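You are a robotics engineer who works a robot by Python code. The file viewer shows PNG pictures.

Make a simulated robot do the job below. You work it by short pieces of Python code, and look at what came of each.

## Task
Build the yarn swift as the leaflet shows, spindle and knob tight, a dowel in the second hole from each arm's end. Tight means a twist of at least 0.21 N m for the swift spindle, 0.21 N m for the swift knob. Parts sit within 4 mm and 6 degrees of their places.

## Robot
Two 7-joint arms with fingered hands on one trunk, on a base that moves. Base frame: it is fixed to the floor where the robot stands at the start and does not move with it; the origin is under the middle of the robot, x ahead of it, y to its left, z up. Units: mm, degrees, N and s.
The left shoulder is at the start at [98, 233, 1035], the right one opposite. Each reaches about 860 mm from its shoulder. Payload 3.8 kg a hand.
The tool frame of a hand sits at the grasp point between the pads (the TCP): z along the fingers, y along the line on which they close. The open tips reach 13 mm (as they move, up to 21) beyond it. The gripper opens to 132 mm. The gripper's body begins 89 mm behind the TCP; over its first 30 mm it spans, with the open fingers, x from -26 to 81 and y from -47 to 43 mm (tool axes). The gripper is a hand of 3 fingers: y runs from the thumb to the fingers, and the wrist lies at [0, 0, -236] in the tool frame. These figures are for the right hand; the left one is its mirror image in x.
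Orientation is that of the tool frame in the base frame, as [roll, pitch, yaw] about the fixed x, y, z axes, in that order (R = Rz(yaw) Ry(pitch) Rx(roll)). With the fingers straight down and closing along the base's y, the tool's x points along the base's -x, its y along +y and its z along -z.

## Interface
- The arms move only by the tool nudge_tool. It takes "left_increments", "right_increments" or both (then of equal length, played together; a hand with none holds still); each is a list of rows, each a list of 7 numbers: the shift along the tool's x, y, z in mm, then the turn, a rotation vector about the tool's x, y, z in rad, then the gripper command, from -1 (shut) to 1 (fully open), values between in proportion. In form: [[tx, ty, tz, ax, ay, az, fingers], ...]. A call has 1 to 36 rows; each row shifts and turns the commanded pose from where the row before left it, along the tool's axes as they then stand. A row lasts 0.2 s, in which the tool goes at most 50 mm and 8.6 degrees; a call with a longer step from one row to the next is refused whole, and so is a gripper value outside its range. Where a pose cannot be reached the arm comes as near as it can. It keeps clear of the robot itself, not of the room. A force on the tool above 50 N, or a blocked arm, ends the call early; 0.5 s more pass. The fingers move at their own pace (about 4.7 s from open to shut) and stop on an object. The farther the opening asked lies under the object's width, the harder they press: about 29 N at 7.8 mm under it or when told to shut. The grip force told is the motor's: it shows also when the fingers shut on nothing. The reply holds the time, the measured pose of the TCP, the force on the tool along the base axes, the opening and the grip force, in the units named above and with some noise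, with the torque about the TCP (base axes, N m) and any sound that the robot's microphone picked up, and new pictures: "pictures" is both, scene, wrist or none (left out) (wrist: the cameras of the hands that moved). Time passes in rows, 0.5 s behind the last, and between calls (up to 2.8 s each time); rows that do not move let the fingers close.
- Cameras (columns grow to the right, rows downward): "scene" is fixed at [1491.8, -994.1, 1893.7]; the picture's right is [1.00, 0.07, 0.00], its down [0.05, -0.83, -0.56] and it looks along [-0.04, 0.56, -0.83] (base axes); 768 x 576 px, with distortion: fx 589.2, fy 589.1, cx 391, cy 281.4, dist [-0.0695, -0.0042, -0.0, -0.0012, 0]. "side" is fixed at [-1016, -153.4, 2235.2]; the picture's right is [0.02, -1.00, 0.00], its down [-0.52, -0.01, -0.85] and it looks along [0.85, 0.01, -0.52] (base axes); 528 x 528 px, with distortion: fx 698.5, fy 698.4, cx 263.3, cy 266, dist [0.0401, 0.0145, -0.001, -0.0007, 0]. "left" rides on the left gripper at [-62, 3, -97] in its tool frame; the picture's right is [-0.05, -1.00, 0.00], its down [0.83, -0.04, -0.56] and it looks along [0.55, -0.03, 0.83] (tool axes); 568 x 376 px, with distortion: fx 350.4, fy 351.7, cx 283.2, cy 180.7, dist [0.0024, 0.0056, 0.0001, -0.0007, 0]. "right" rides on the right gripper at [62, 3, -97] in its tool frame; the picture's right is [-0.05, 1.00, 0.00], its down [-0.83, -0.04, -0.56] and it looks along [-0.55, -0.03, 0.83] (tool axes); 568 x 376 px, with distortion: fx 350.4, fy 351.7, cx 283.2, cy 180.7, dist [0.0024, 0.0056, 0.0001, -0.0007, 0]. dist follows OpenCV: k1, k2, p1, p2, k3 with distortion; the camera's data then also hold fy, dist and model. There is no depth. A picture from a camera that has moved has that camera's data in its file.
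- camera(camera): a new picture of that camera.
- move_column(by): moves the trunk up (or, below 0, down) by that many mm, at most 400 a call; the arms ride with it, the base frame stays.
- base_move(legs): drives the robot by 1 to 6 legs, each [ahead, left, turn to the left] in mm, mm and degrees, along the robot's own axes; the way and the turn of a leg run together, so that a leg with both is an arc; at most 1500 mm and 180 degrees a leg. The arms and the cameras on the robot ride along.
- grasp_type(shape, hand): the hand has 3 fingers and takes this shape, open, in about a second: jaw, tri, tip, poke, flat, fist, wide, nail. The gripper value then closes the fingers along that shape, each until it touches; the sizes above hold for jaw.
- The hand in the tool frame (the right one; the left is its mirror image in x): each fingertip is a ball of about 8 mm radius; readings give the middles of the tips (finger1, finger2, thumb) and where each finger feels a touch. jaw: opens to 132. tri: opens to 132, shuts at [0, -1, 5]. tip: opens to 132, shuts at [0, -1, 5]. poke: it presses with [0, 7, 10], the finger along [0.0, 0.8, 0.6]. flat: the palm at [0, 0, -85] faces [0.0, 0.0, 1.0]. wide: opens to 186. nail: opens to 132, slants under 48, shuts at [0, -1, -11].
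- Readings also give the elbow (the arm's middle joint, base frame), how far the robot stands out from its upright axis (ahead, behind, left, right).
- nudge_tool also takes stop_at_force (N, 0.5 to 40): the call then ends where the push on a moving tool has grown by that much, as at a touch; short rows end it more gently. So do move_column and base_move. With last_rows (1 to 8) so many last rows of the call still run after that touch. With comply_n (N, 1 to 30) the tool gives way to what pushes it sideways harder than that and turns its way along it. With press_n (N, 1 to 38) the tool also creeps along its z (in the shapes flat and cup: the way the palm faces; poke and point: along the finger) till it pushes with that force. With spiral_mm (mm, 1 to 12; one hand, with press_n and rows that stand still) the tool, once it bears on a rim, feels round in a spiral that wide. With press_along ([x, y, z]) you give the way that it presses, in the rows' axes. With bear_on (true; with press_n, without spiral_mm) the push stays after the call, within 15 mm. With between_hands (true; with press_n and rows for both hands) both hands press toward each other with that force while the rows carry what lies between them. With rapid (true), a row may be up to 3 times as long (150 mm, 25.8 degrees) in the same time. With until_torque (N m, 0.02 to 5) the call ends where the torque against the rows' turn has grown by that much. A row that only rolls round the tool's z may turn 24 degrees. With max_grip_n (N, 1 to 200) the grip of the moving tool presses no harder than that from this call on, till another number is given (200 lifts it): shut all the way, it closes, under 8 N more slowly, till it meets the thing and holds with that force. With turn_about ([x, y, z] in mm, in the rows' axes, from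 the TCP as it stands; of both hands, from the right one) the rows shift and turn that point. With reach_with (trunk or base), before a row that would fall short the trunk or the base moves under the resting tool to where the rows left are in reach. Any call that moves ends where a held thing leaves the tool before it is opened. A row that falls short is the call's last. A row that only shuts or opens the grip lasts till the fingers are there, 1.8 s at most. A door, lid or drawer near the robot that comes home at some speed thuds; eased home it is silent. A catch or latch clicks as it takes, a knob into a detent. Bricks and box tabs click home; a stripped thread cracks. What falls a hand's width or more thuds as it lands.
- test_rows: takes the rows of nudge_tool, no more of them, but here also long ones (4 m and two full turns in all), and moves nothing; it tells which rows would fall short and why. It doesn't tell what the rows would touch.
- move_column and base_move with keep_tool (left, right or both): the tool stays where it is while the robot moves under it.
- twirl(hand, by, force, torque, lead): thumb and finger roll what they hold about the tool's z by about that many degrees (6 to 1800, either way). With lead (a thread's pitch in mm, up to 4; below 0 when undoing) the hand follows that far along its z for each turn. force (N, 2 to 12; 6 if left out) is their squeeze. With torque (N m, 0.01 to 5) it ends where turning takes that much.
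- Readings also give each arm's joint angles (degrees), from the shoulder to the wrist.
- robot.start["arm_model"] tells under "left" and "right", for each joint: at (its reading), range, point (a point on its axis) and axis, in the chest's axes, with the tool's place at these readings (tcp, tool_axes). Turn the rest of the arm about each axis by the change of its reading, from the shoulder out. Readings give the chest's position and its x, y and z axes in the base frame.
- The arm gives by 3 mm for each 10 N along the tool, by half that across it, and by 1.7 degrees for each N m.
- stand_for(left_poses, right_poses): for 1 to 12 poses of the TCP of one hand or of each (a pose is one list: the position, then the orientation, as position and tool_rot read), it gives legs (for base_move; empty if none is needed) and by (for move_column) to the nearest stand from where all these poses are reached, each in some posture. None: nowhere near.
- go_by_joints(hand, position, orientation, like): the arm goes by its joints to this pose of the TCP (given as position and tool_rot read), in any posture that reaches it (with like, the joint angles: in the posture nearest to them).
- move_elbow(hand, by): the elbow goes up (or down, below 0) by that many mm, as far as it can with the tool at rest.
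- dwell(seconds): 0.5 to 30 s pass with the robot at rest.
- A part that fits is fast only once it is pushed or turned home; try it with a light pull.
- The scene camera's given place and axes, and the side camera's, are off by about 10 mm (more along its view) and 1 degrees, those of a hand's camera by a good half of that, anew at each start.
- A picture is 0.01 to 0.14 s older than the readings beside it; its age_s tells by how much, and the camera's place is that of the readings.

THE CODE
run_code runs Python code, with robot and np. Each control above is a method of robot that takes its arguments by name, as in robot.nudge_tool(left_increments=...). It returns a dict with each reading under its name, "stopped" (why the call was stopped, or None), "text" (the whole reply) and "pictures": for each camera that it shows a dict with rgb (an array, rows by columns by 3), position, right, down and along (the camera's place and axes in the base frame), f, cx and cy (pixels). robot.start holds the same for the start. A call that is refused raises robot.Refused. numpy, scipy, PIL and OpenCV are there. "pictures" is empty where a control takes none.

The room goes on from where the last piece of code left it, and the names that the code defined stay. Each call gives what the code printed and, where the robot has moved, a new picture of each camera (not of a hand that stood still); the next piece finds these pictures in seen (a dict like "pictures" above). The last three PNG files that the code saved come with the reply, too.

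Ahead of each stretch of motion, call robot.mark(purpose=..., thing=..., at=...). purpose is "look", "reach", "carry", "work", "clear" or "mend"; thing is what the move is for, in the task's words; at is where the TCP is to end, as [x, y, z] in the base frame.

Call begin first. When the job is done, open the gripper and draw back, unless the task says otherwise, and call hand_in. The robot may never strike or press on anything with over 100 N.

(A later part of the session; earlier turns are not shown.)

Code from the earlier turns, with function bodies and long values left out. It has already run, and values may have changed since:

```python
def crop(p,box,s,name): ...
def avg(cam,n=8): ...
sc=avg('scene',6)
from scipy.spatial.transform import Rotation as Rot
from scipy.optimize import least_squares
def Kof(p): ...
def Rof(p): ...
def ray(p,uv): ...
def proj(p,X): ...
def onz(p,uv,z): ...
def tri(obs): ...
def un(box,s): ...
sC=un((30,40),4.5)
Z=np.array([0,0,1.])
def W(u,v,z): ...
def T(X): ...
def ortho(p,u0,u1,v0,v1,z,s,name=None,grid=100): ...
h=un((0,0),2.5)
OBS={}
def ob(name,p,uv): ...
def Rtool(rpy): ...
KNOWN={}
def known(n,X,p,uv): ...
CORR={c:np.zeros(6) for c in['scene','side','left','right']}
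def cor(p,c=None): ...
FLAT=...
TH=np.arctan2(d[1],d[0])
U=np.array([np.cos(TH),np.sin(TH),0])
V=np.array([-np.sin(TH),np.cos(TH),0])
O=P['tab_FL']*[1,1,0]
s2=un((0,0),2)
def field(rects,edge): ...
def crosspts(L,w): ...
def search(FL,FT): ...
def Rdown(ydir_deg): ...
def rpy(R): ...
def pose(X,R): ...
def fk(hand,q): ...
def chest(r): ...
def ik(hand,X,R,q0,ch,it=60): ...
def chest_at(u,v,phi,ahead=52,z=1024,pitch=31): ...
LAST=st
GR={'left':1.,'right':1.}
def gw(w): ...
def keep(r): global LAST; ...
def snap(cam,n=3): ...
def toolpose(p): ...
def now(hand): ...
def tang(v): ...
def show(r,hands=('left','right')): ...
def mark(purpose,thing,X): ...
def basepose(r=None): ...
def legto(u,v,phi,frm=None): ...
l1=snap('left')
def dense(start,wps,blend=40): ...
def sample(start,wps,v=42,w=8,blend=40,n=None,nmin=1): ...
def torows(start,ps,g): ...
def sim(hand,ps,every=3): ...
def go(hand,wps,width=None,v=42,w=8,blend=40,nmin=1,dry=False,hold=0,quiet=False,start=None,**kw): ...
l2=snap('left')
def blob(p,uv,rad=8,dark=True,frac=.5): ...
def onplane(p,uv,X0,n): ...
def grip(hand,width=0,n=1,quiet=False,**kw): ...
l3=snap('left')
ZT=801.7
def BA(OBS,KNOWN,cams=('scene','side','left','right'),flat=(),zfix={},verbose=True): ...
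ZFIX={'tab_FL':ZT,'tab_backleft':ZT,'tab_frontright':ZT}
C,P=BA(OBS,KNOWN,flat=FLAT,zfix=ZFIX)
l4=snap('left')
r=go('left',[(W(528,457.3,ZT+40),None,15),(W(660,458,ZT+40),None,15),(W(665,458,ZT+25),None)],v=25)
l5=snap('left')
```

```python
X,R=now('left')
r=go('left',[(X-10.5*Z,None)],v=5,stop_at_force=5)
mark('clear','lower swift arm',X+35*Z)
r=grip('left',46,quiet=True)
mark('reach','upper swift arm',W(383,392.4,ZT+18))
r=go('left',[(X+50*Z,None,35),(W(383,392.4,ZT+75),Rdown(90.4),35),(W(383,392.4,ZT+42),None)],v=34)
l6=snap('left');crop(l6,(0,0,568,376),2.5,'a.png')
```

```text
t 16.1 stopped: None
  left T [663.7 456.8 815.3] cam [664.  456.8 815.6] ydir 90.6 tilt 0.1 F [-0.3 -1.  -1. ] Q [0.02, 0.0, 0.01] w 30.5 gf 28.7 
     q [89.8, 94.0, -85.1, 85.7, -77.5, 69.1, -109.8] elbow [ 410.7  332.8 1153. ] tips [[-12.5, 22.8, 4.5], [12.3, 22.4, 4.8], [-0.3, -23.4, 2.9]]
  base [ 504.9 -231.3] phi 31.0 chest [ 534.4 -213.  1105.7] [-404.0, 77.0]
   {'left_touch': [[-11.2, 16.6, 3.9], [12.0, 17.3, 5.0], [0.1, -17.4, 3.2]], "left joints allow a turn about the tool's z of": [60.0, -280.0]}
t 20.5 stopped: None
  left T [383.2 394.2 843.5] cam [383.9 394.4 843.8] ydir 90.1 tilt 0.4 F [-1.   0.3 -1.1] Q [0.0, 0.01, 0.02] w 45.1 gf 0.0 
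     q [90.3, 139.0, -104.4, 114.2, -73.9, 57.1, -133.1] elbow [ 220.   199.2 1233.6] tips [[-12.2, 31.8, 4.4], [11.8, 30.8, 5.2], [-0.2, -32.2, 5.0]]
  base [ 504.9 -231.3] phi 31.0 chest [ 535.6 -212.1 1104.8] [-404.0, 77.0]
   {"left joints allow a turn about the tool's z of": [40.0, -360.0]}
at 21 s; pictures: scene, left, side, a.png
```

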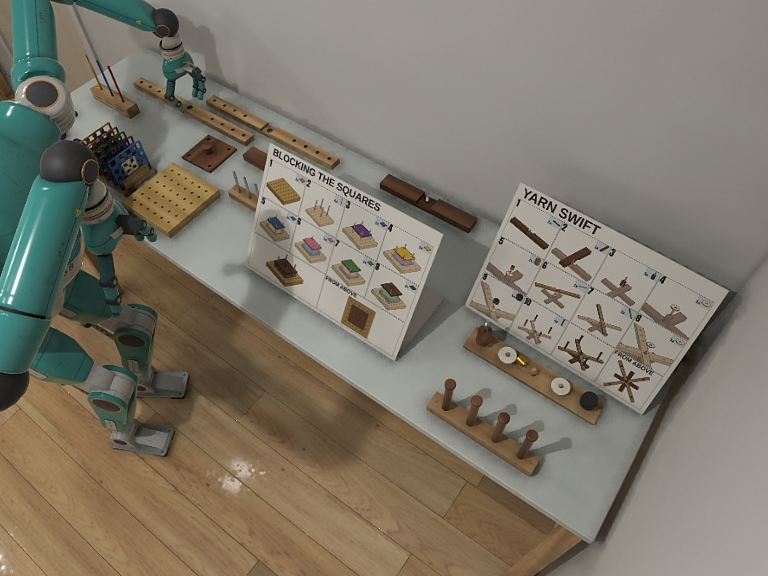

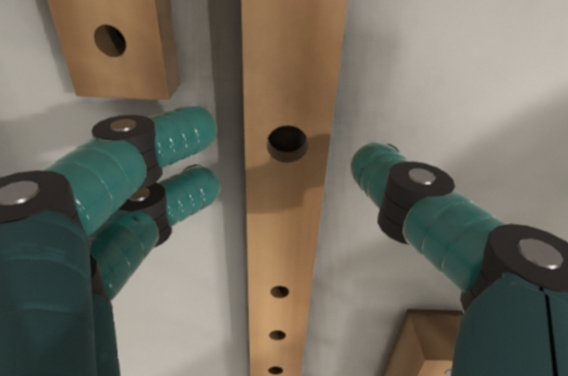

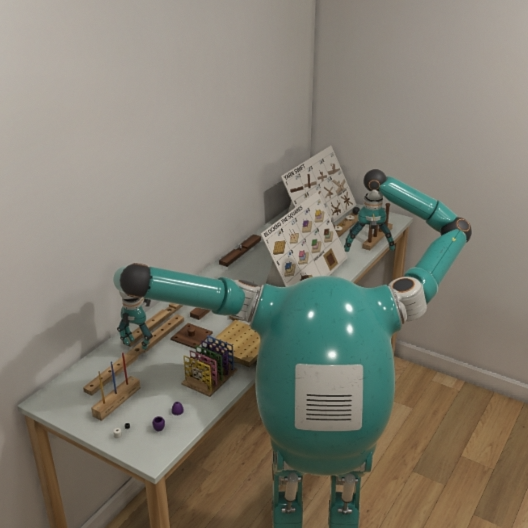

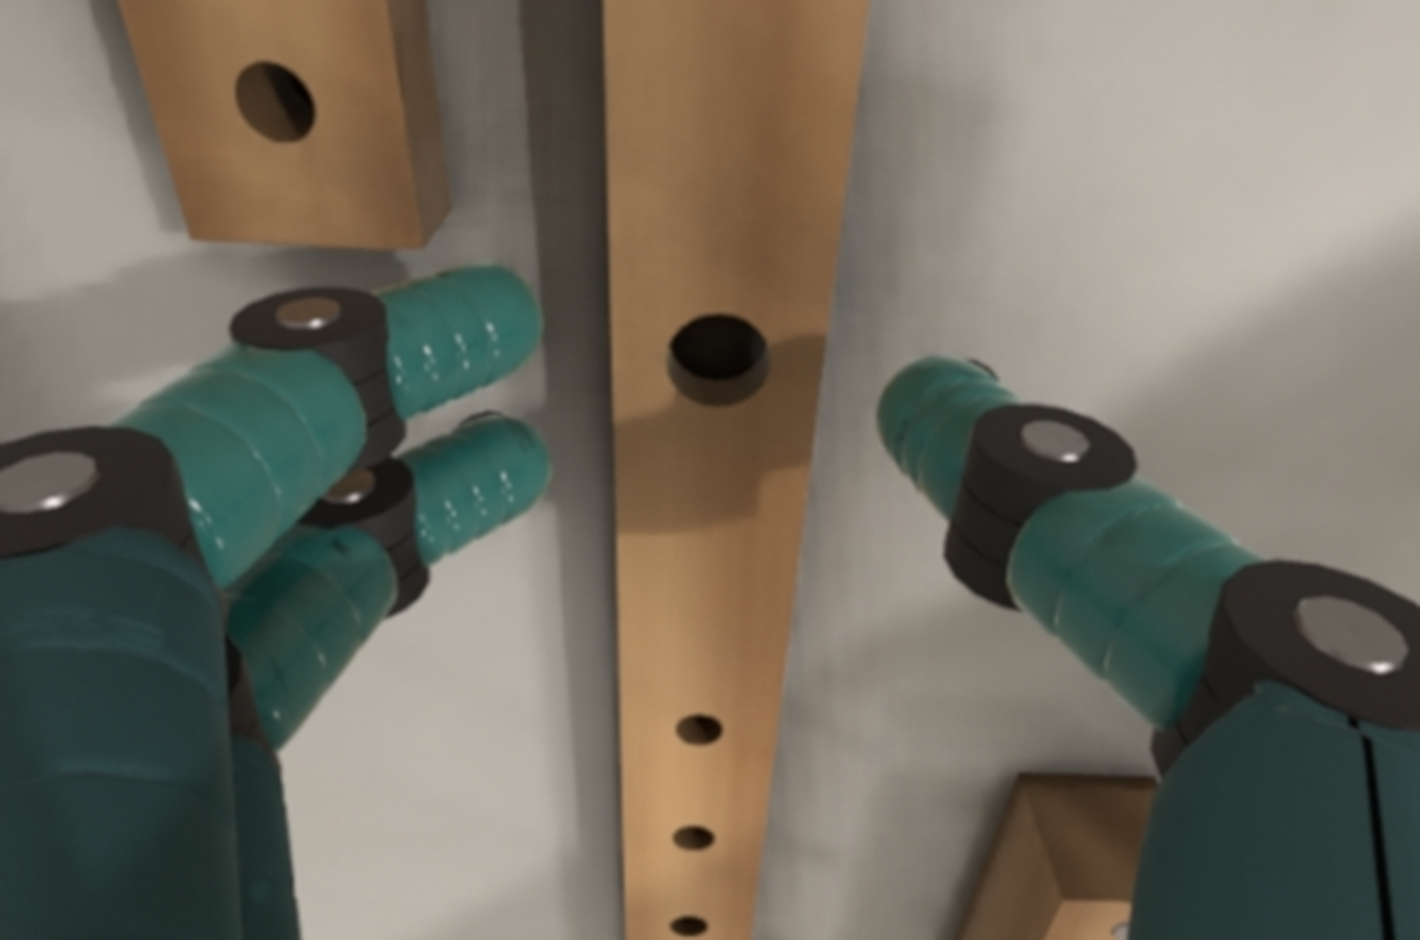

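```python
L6=cor(l6);ZA=ZT+20
print([T(onz(L6,h(*q),ZA)) for q in[(718,359),(698,729),(693,838),(689,926),(190,238),(423,247)]],T(onz(L6,h(1019,776),ZT)))
r=go('left',[(W(382,392.3,ZT+18),Rdown(90.3))],v=15)
r=grip('left',0);l7=snap('left')
wp=[(W(385,392,ZT+90),None,40),(W(560,370,ZT+165),Rdown(75),70),(W(700,260,ZT+165),Rdown(42),60),(W(790,150,ZT+160),Rdown(58),60),(W(945,48,ZT+130),Rdown(88),50),(W(950,42,ZT+30),Rdown(90))]
go('left',wp,dry=True,v=36,w=6)
```

```text
[array([382.2, 393.5, 821.7]), array([292.6, 393. , 821.7]), array([252.7, 392.6, 821.7]), array([213.1, 392.1, 821.7]), array([398.5, 471.6, 821.7]), array([398.7, 437.9, 821.7])] [252.4 306.7 801.7]
t 21.7 stopped: None
  left T [382.1 391.1 819.3] cam [380.2 390.3 821.6] ydir 90.1 tilt 0.4 F [-0.9  0.3 -0.3] Q [-0.01, 0.0, 0.04] w 45.1 gf 0.1 
     q [89.3, 136.9, -107.9, 114.2, -75.2, 52.4, -132.3] elbow [ 225.3  208.1 1232.7] tips [[-12.2, 31.8, 4.4], [11.8, 30.8, 5.2], [-0.2, -32.2, 5.0]]
  base [ 504.9 -231.3] phi 31.0 chest [ 535.6 -212.1 1104.8] [-404.0, 77.0]
   {"left joints allow a turn about the tool's z of": [40.0, -360.0]}
t 23.0 stopped: None
  left T [382.2 390.8 819.1] cam [380.1 390.  821.4] ydir 90.1 tilt 0.4 F [-0.6  0.1  0.4] Q [0.01, 0.01, 0.0] w 28.6 gf 29.0 
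     q [89.3, 136.9, -107.9, 114.2, -75.2, 52.4, -132.2] elbow [ 225.3  208.1 1232.7] tips [[-12.0, 24.1, 5.0], [12.3, 23.9, 5.5], [-1.1, -20.7, 3.7]]
  base [ 504.9 -231.3] phi 31.0 chest [ 535.6 -212.1 1104.8] [-404.0, 77.0]
   {'left_mean force': [0.04, -0.12, 0.2], 'left_touch': [[-11.3, 18.8, 4.4], [11.5, 18.4, 4.9], [0.4, -14.8, 4.6]], 'right_mean force': [0.08, 0.06, -0.06], "left joints allow a turn about the tool's z of": [40.0, -360.0]}
0 [381.  390.4 835.2] err 0.0 q [  89.  139. -106.  115.  -74.   55. -133.] elbow [ 221.2  200.3 1236.6]
3 [430.4 386.3 911.2] err 0.0 q [  91.  140.  -90.  117.  -71.   70. -130.] elbow [ 221.3  196.1 1242.5]
6 [528.7 371.5 951.7] err 0.0 q [  93.  128.  -76.  117.  -70.   80. -122.] elbow [ 261.3  244.9 1229.9]
9 [613.4 328.1 966.7] err 0.0 q [  96.  115.  -68.  119.  -71.   87. -120.] elbow [ 317.1  289.2 1211.4]
12 [688.  267.  966.4] err 0.0 q [ 100.   99.  -64.  121.  -74.   91. -120.] elbow [ 394.3  321.6 1190.5]
15 [758.7 188.5 963.4] err 0.0 q [105.  81. -65. 120. -76.  94. -94.] elbow [ 495.7  328.4 1174. ]
18 [838.6 118.  952.3] err 0.0 q [110.  62. -69. 110. -80.  94. -70.] elbow [ 600.7  297.5 1163.2]
21 [924.7  61.2 931.3] err 0.0 q [114.  44. -73.  91. -84.  92. -53.] elbow [ 684.   238.  1151.8]
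24 [949.3  42.8 845.4] err 0.0 q [108.  36. -78.  85. -90.  85. -49.] elbow [ 706.6  215.8 1106.5]
25 [950.   42.  831.7] err 0.2 q [107.  36. -78.  85. -91.  84. -49.] elbow [ 707.5  214.4 1099.1]
26 every row is in reach
left fingertips at the last pose, as now bent (base frame): [[1149.0, -270.0, 829.0], [1128.0, -258.0, 829.0], [1115.0, -302.0, 830.0]]
at 23 s; pictures: scene, left, side
```

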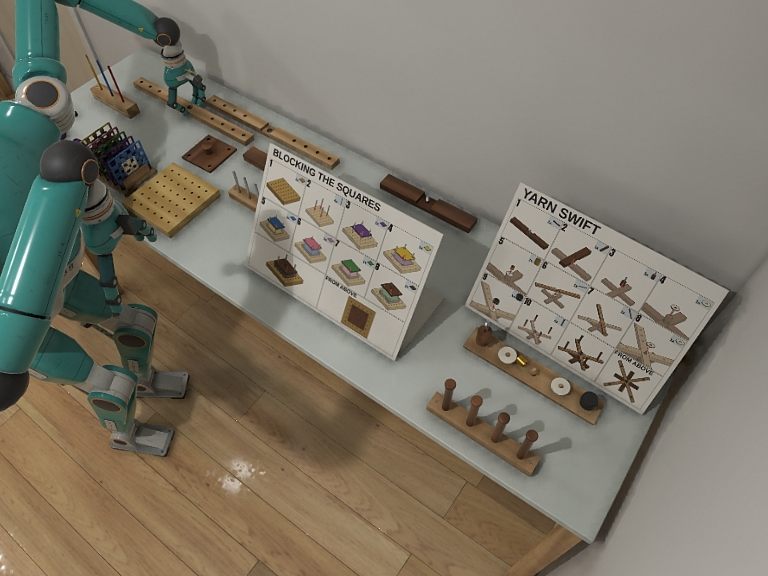

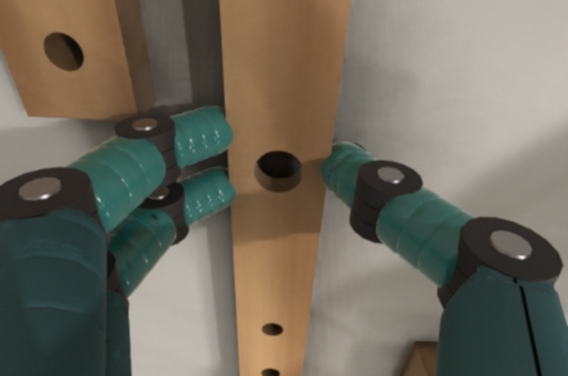

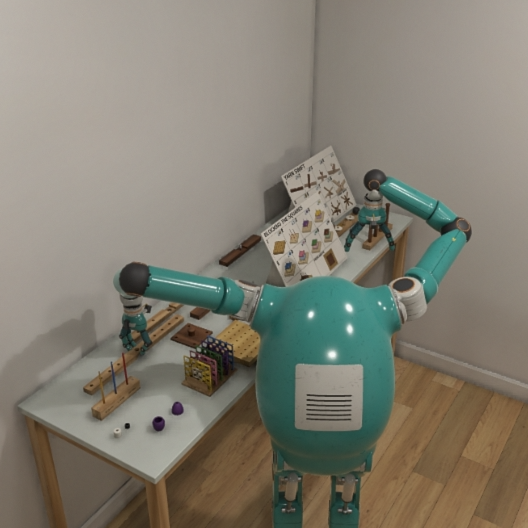

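```python
def meas(hand):
    X,R=now(hand);R2=Rtool(LAST[hand+'_tool_rot'])
    return (X+np.array(LAST[hand+'_position']))/2,Rot.from_matrix(np.array([R,R2])).mean().as_matrix()
CMD={hd:meas(hd) for hd in('left','right')}
BOX={'needlerack':(85,253,274,312,0,37),'needles':(115,223,288,295,0,155),'sqplate':(335,487,65,175,0,8),'squares':(347,476,68,170,0,109),'lid':(497,605,247,352,0,10),'lidknob':(540,566,286,312,0,32),'board':(515,690,39,208,0,25),'rodrack':(706,872,221,252,0,22),'rods':(731,843,233,239,0,95),'plateB':(891,1314,82,293,0,3),'cup':(131,170,91,129,0,38),'cap':(216,252,93,129,0,36),'wall':(-900,2500,546,900,-900,2000),'wallR':(1815,2500,-2000,900,-900,2000),'dowels':(1445,1636,40,64,0,128),'dowrack':(1420,1657,35,72,0,22),'pboard':(1407,1710,192,250,0,10)}
def TT(Xs): Xs=np.atleast_2d(Xs)-O;return np.c_[Xs@U,Xs@V,Xs[:,2]-ZT]
def obsdist(Xs):
    Q=TT(Xs);out={}
    for n,b in BOX.items():
        lo=np.array(b[0::2]);hi=np.array(b[1::2]);out[n]=np.linalg.norm(np.maximum(0,np.maximum(lo-Q,Q-hi)),axis=1)
    for n,(a,b,c) in dict(leafB=([893,82,0],[1314,81,0],[893,233,267]),leafY=([1363,281,0],[1783,266,0],[1368,432,267])).items():
        a=np.array(a,float);e1=np.array(b)-a;e2=np.array(c)-a
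        s=np.clip((Q-a)@e1/(e1@e1),0,1);t=np.clip((Q-a)@e2/(e2@e2),0,1);out[n]=np.linalg.norm(Q-a-s[:,None]*e1-t[:,None]*e2,axis=1)-3
    return out
def handpts(hand,w):
    sx=-1 if hand=='left' else 1;t=w/2+8;k=36+.31*w;d=22+.47*w
    L=[(x,t,5,8) for x in(-12,12)]+[(0,-t,4,8)]+[(x,d,-17,10) for x in(-12,12)]+[(0,-d,-18,10)]+[(x,k,-50,12) for x in(-12,12)]+[(0,-k-1,-50,12)]+[(0,0,-115,47),(0,0,-160,33),(0,0,-200,30),(sx*67,3,-104,17)]
    return np.array(L,float)
def check(hand,ps,held=None,w=50,ch=None,q=None,lim=45):
    q=LAST[hand+'_joint angles'] if q is None else q;best={};ch=ch or chest(LAST);emax=0
    for i,(X,R) in enumerate(ps):
        q,e,pts=ik(hand,X,R,q,ch);emax=max(emax,e);hp=handpts(hand,w)
        G={'hand':(X+hp[:,:3]@R.T,hp[:,3]),'arm':(np.vstack([np.linspace(pts[1],pts[3],10),np.linspace(pts[3],pts[5],10)]),np.r_[np.full(10,50),np.linspace(52,38,10)])}
        if held is not None: G['held']=(X+held[:,:3]@R.T,held[:,3])
        for g,(Xs,rad) in G.items():
            for n,d in obsdist(Xs).items():
                m=(d-rad).min()
                if m<best.get((g,n),(lim,0))[0]: best[(g,n)]=(round(float(m)),i)
    print('ikerr %.1f'%emax,'q',np.round(q),'elbow',T(pts[3]),sorted([(v,k) for k,v in best.items()]))
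    return q
def barpts(x0,x1,w,z0,z1): return np.array([(x,y,z,0) for x in np.linspace(x0,x1,40) for y in(-w/2,w/2) for z in(z0,z1)],float)
def go(hand,wps,width=None,v=42,w=8,blend=40,nmin=1,dry=False,hold=0,quiet=False,held=None,**kw):
    start=CMD[hand];ps=sample(start,wps,v,w,blend,nmin=nmin);ps+=[ps[-1]]*hold
    g=GR[hand] if width is None else gw(width)
    rows=torows(start,ps,g)
    if dry:
        check(hand,sample(start,wps,15,3,blend),held,width or LAST[hand+'_width']);print(len(rows),robot.test_rows(**{hand+'_increments':rows if len(rows)<=36 else torows(start,ps[(len(ps)-1)%2::2],g)})['text'].split('\n')[0]);return
    GR[hand]=g
    for i in range(0,len(rows),36):
        r=keep(robot.nudge_tool(**{hand+'_increments':rows[i:i+36]},**kw))
        if r['stopped']: break
    m=meas(hand)
    CMD[hand]=m if (r['stopped'] or 'press_n' in kw or 'comply_n' in kw) else ps[-1]
    if not quiet: show(r,[hand]);print('   target',T(ps[-1][0]),'meas',T(m[0]))
    return r
def drive(*stands,**kw):
    legs=[];frm=None
    for u,v,phi in stands: legs.append(legto(u,v,phi,frm));frm=(W(u,v,0),phi+np.degrees(TH))
    r=keep(robot.base_move(legs=legs,**kw))
    for hd in CMD: CMD[hd]=meas(hd)
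    show(r);return r
go('left',wp,dry=True,v=36,w=6,held=barpts(-230,230,34,-2,18))
```

```text
ikerr 0.3 q [107.  36. -79.  85. -91.  84. -49.] elbow [ 707.7  214.2 1101.4] [((14, 57), ('hand', 'leafB')), ((20, 57), ('hand', 'plateB')), ((22, 0), ('held', 'lid')), ((22, 57), ('held', 'leafB')), ((25, 57), ('held', 'plateB')), ((30, 57), ('held', 'board'))]
26 every row is in reach
at 23 s; pictures: scene, side
```

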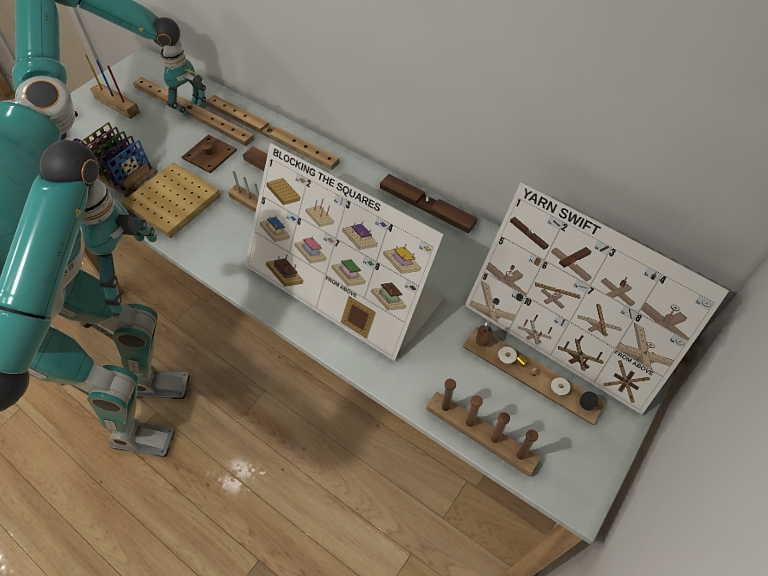

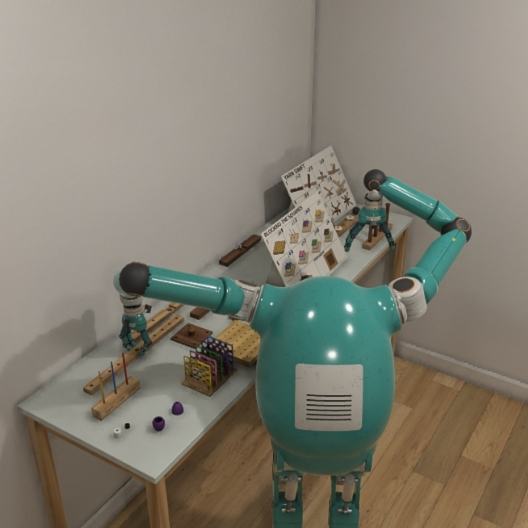

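```python
wp=[(W(385,391,ZT+90),None,40),(W(560,370,ZT+165),Rdown(75),70),(W(700,260,ZT+165),Rdown(42),60),(W(790,145,ZT+160),Rdown(58),60),(W(942,35,ZT+130),Rdown(88),50),(W(947,30,ZT+30),Rdown(90))]
mark('carry','upper swift arm',W(947,30,ZT+18))
r=go('left',wp,v=34,w=5.5)
l8=snap('left');crop(l8,(0,0,568,376),2,'a.png')
```

```text
t 29.0 stopped: None
  left T [946.8  34.7 835.4] cam [947.5  33.8 836.3] ydir 90.2 tilt 0.3 F [-0.2  0.3 -1.7] Q [0.0, 0.01, 0.0] w 28.9 gf 29.6 
     q [107.6, 35.5, -79.2, 85.8, -90.8, 83.5, -47.3] elbow [ 708.6  211.7 1104.2] tips [[-12.0, 24.1, 5.0], [12.3, 23.9, 5.5], [-1.1, -20.7, 3.7]]
  base [ 504.9 -231.3] phi 31.0 chest [ 535.  -211.7 1105.3] [-404.0, 77.0]
   {'left_touch': [[-12.4, 19.1, 5.2], [10.0, 18.8, 5.4], [-0.6, -14.7, 4.0]], "left joints allow a turn about the tool's z of": [120.0, -220.0]}
   target [947.   30.  831.7] meas [947.1  34.2 835.9]
at 29 s; pictures: scene, left, side, a.png
```

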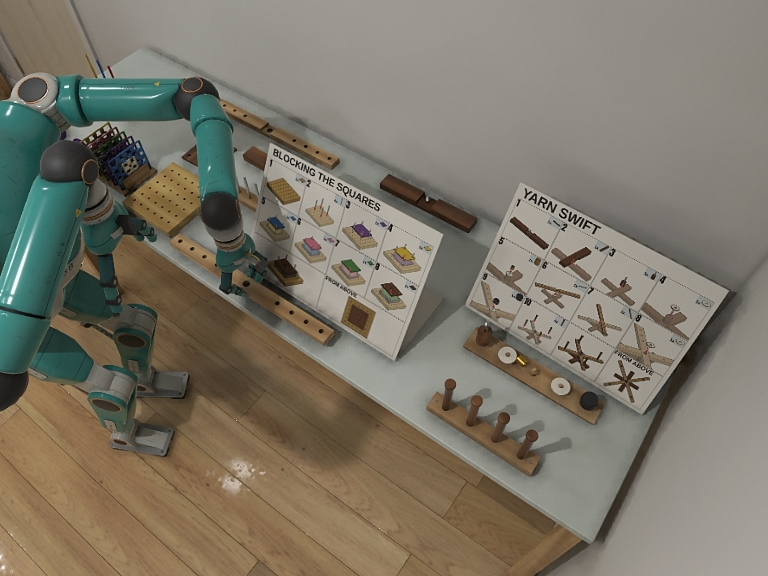

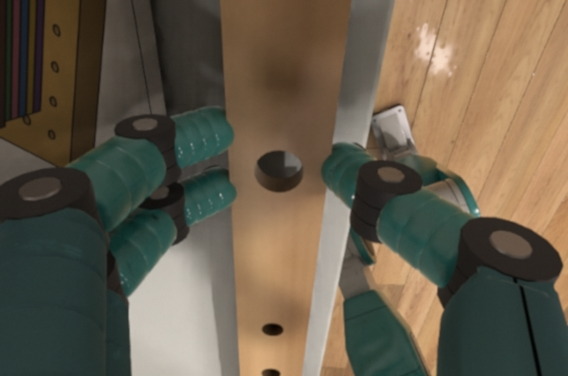

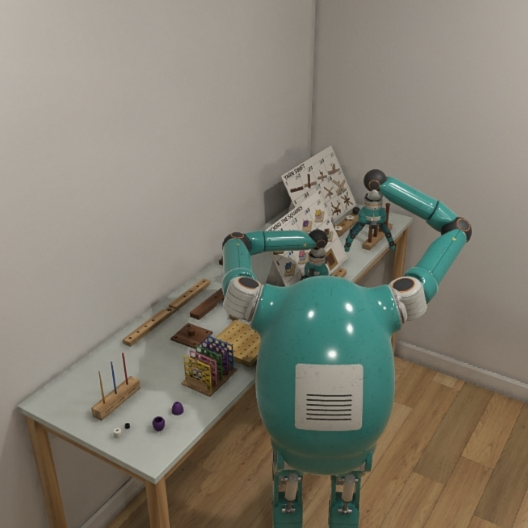

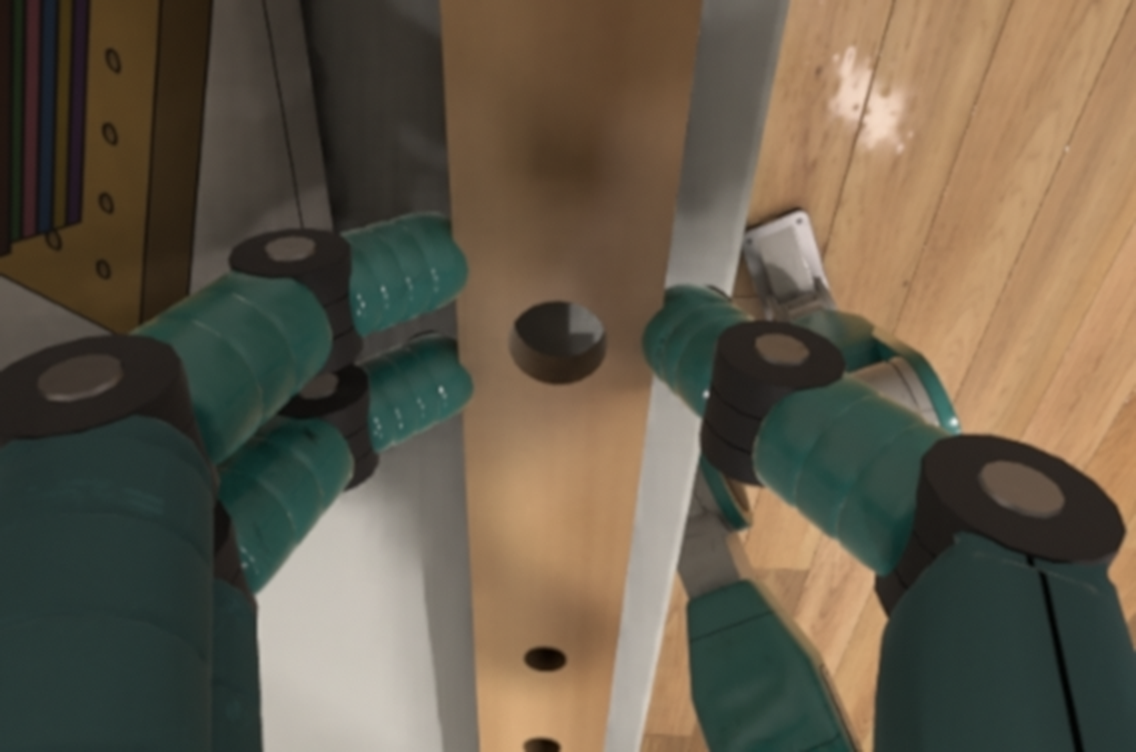

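```python
L8=cor(l8);print('edge',[T(onz(L8,s2(*q),ZT)) for q in[(789,3),(740,270),(648,748)]],'leaf',[T(onz(L8,s2(*q),ZT+3)) for q in[(302,3),(331,225)]])
X,R=CMD['left']
r=go('left',[(X-17*Z-2*V,None)],v=5,stop_at_force=5)
mark('clear','upper swift arm',W(860,60,ZT+150))
r=grip('left',43)
l9=snap('left')
def Rtilt(R,axis,deg): return Rot.from_rotvec(np.radians(deg)*np.array(axis)).as_matrix()@R
RB=Rtilt(Rdown(90),U,8);print(RB[:,2]@V)
wpA=[(W(945,28,ZT+70),None,35),(W(770,130,ZT+170),Rdown(90),70),(W(700,380,ZT+150),Rdown(90))]
q=check('left',sample(CMD['left'],wpA,15,3),w=50)
for bu,bv in[(700,-215),(730,-215),(750,-215)]:
    ch=chest_at(bu,bv,31,33,1105.5,23.2);du=W(bu,bv,0)-basepose()[0]
    s0=(wpA[-1][0]+du,wpA[-1][1]);print(bu,T(s0[0]))
    check('left',sample(s0,[(W(1070,470,ZT+90),RB,40),(W(1080,481,ZT+17),RB)],15,3),w=50,ch=ch,q=q,lim=70)
```

```text
edge [array([997. ,  -2.5, 801.7]), array([945.4,  -3.5, 801.7]), array([752.8,  -5.6, 801.7])] leaf [array([993. ,  82. , 804.7]), array([952.7,  82.5, 804.7])]
t 30.5 stopped: None
  left T [948.5  31.9 819.4] cam [947.4  30.9 820.2] ydir 90.4 tilt 0.4 F [-0.4 -0.1  0.6] Q [0.03, 0.03, 0.0] w 28.6 gf 28.8 
     q [106.4, 34.3, -80.0, 85.0, -92.1, 82.2, -47.1] elbow [ 710.4  209.5 1098.1] tips [[-12.0, 24.1, 5.0], [12.3, 23.9, 5.5], [-1.1, -20.7, 3.7]]
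  base [ 504.9 -231.3] phi 31.0 chest [ 534.6 -211.9 1105.4] [-404.0, 77.0]
   {'left_touch': [[-11.7, 19.1, 5.1], [11.6, 19.2, 5.0], [0.4, -15.0, 3.5]], "left joints allow a turn about the tool's z of": [120.0, -220.0]}
   target [947.   28.  814.7] meas [947.9  31.4 819.8]
t 31.7 stopped: None
  left T [948.1  31.1 819. ] cam [948.3  32.1 817.8] ydir 90.4 tilt 0.4 F [-0.5 -0.3 -0.3] Q [-0.0, -0.07, 0.02] w 42.4 gf 0.0 
     q [106.3, 34.3, -80.0, 85.0, -92.2, 82.1, -47.1] elbow [ 708.9  207.1 1096.8] tips [[-11.8, 30.0, 5.2], [13.0, 30.0, 4.7], [0.0, -31.5, 3.7]]
  base [ 504.9 -231.3] phi 31.0 chest [ 534.7 -211.8 1105.3] [-404.0, 77.0]
   {'left_mean force': [0.09, -0.12, 0.88], 'right_mean force': [-0.11, -0.15, 0.1], "left joints allow a turn about the tool's z of": [120.0, -220.0]}
0.13917310096006544
ikerr 0.3 q [ 99.  97. -70.  99. -77.  90. -95.] elbow [ 405.8  326.2 1182.3] [((12, 0), ('hand', 'leafB')), ((16, 0), ('hand', 'plateB'))]
700 [895.1 396.3 951.7]
ikerr 0.3 q [  99.   52.  -76.   37.  -93.   79. -114.] elbow [ 824.   297.3 1088.2] [((9, 19), ('hand', 'wall')), ((38, 19), ('arm', 'leafB')), ((60, 19), ('arm', 'wall'))]
730 [925.1 396.3 951.7]
ikerr 0.2 q [  96.   60.  -76.   51.  -93.   79. -108.] elbow [ 812.5  320.9 1094.6] [((9, 17), ('hand', 'wall')), ((60, 17), ('arm', 'wall')), ((61, 17), ('arm', 'leafB'))]
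750 [945.1 396.3 951.7]
ikerr 0.3 q [  95.   65.  -76.   57.  -93.   78. -106.] elbow [ 808.7  331.1 1099. ] [((9, 16), ('hand', 'wall')), ((60, 16), ('arm', 'wall')), ((65, 16), ('arm', 'leafB'))]
at 32 s; pictures: scene, left, side
```

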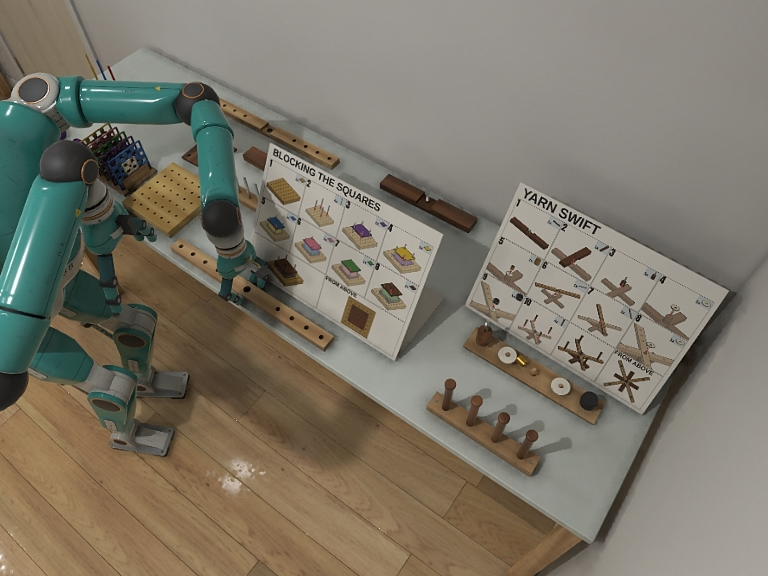

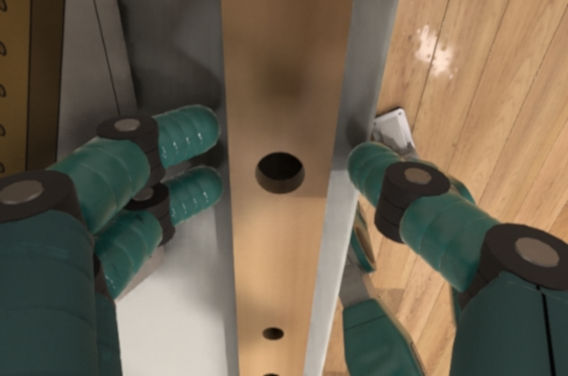

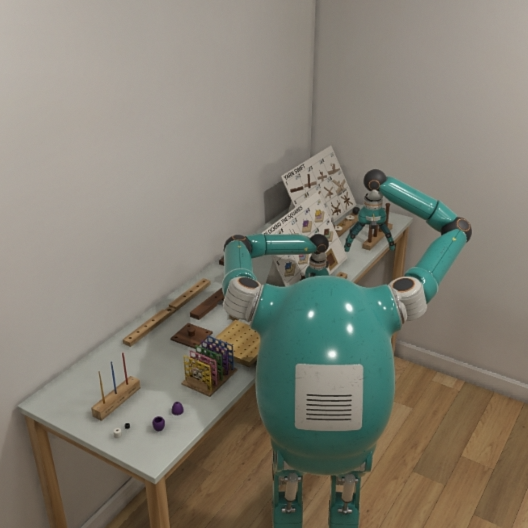

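```python
CMD['left']=(W(948,31.5,819),Rdown(90.3))
mark('reach','lower base bar',W(1090,482,ZT+17))
wpA=[(W(946,30,ZT+70),None,35),(W(770,130,ZT+170),Rdown(90),70),(W(700,395,ZT+150),Rtilt(Rdown(90),U,4))]
r=go('left',wpA,width=48,v=38)
r=drive((760,-222,31))
wp=[(W(1088,476,ZT+75),RB)]
go('left',wp,dry=True)
```

```text
t 35.3 stopped: None
  left T [701.4 397.3 948.1] cam [701.3 395.5 948.1] ydir 89.8 tilt 3.9 F [ 0.5  0.4 -0.1] Q [-0.02, 0.01, -0.02] w 47.0 gf 0.0 
     q [98.9, 96.8, -71.2, 98.8, -81.0, 88.2, -95.1] elbow [ 403.   325.3 1184.6] tips [[-12.2, 32.2, 5.4], [12.3, 31.8, 5.5], [-0.2, -32.9, 4.6]]
  base [ 504.9 -231.3] phi 31.0 chest [ 534.6 -211.7 1105.3] [-404.0, 77.0]
   {"left joints allow a turn about the tool's z of": [70.0, -260.0]}
   target [700.  395.  951.7] meas [701.3 396.4 948.1]
t 37.5 stopped: None
  left T [955.3 401.7 949.1] cam [955.2 401.2 948.4] ydir 89.5 tilt 4.0 F [ 0.4  0.1 -0.1] Q [0.01, 0.02, -0.02] w 47.0 gf 0.1 
     q [98.9, 96.8, -71.2, 99.0, -81.1, 88.2, -94.9] elbow [ 659.3  331.6 1181.8] tips [[-12.2, 32.2, 5.4], [12.3, 31.8, 5.5], [-0.2, -32.9, 4.6]]
  right T [1194.2 -154.6 1103.6] cam [1194.2 -154.1 1104.7] ydir 120.7 tilt 0.1 F [ 0.4 -0.8 -0.5] Q [0.02, 0.0, 0.01] w 131.8 gf 0.2 
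     q [115.5, 66.2, -47.6, 110.2, 115.3, -114.9, -11.2] elbow [1257.4 -413.3 1204. ] tips [[11.6, 74.3, 5.5], [-12.5, 74.3, 4.3], [0.0, -74.6, 3.6]]
  base [ 757.6 -220.2] phi 31.0 chest [ 786.4 -205.3 1106. ] [-405.0, 77.0]
ikerr 0.2 q [ 100.   68.  -75.   59.  -92.   84. -107.] elbow [ 813.4  325.5 1126.6] [((15, 12), ('hand', 'wall'))]
6 every row is in reach
at 37 s; pictures: scene, right, left, side
```

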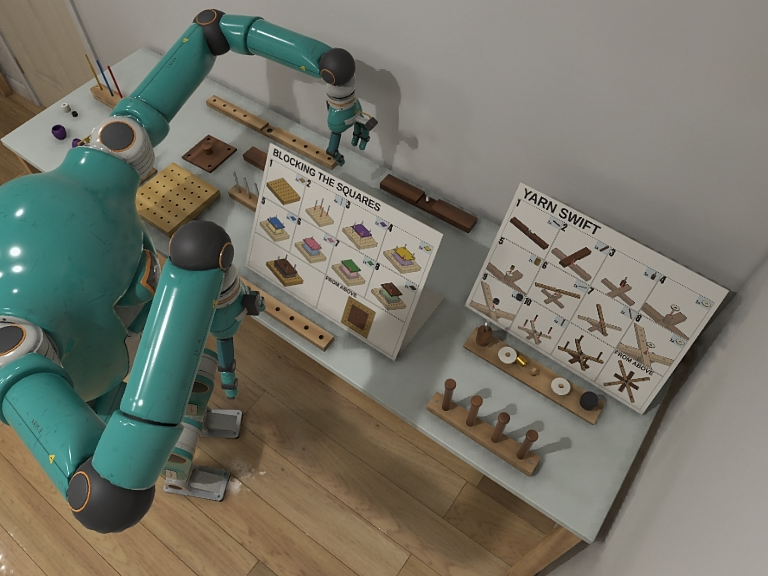

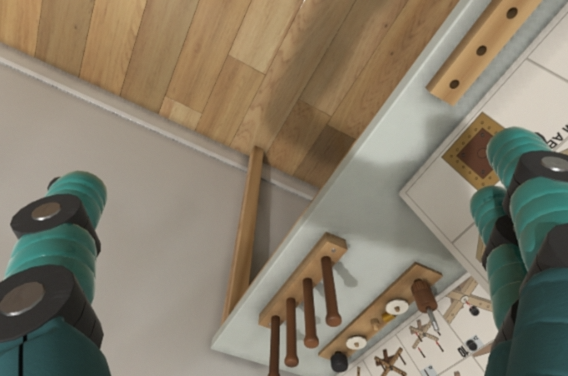

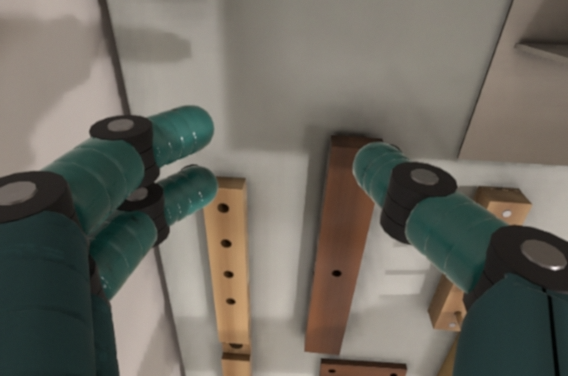

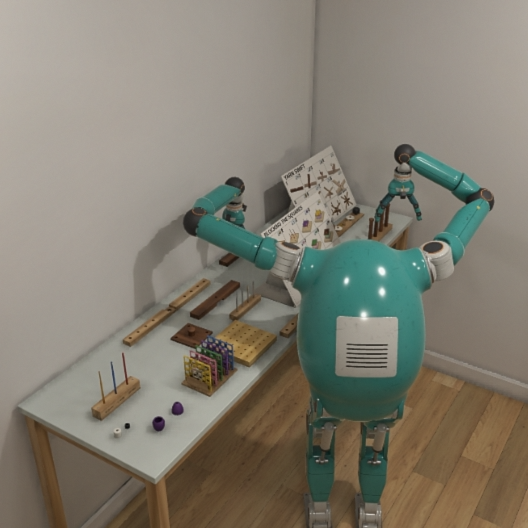

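```python
l10=snap('left');r10=snap('right');s10=snap('scene');d10=snap('side')
r=go('left',[(W(1088,477,ZT+60),RB)],width=51,v=30)
l11=snap('left');crop(l11,(0,0,568,376),2.5,'a.png');crop(r10,(240,210,500,376),5,'b.png');crop(l10,(0,0,568,376),2.5,'c.png')
```

```text
t 39.5 stopped: None
  left T [1088.6  477.7  861.7] cam [1089.2  477.3  861.1] ydir 89.9 tilt 7.8 F [ 0.   0.  -0.3] Q [-0.03, -0.02, -0.04] w 50.5 gf 0.1 
     q [97.8, 66.5, -74.1, 57.2, -92.5, 83.0, -107.6] elbow [ 816.7  326.  1119.7] tips [[-11.5, 32.5, 4.5], [12.2, 33.3, 5.3], [0.1, -34.5, 3.6]]
  base [ 757.9 -220.3] phi 31.0 chest [ 786.1 -205.2 1106.1] [-405.0, 77.0]
   {"left joints allow a turn about the tool's z of": [60.0, -280.0]}
   target [1088.   477.   861.7] meas [1088.9  477.5  861.4]
at 39 s; pictures: scene, left, side, a.png, b.png, c.png
```

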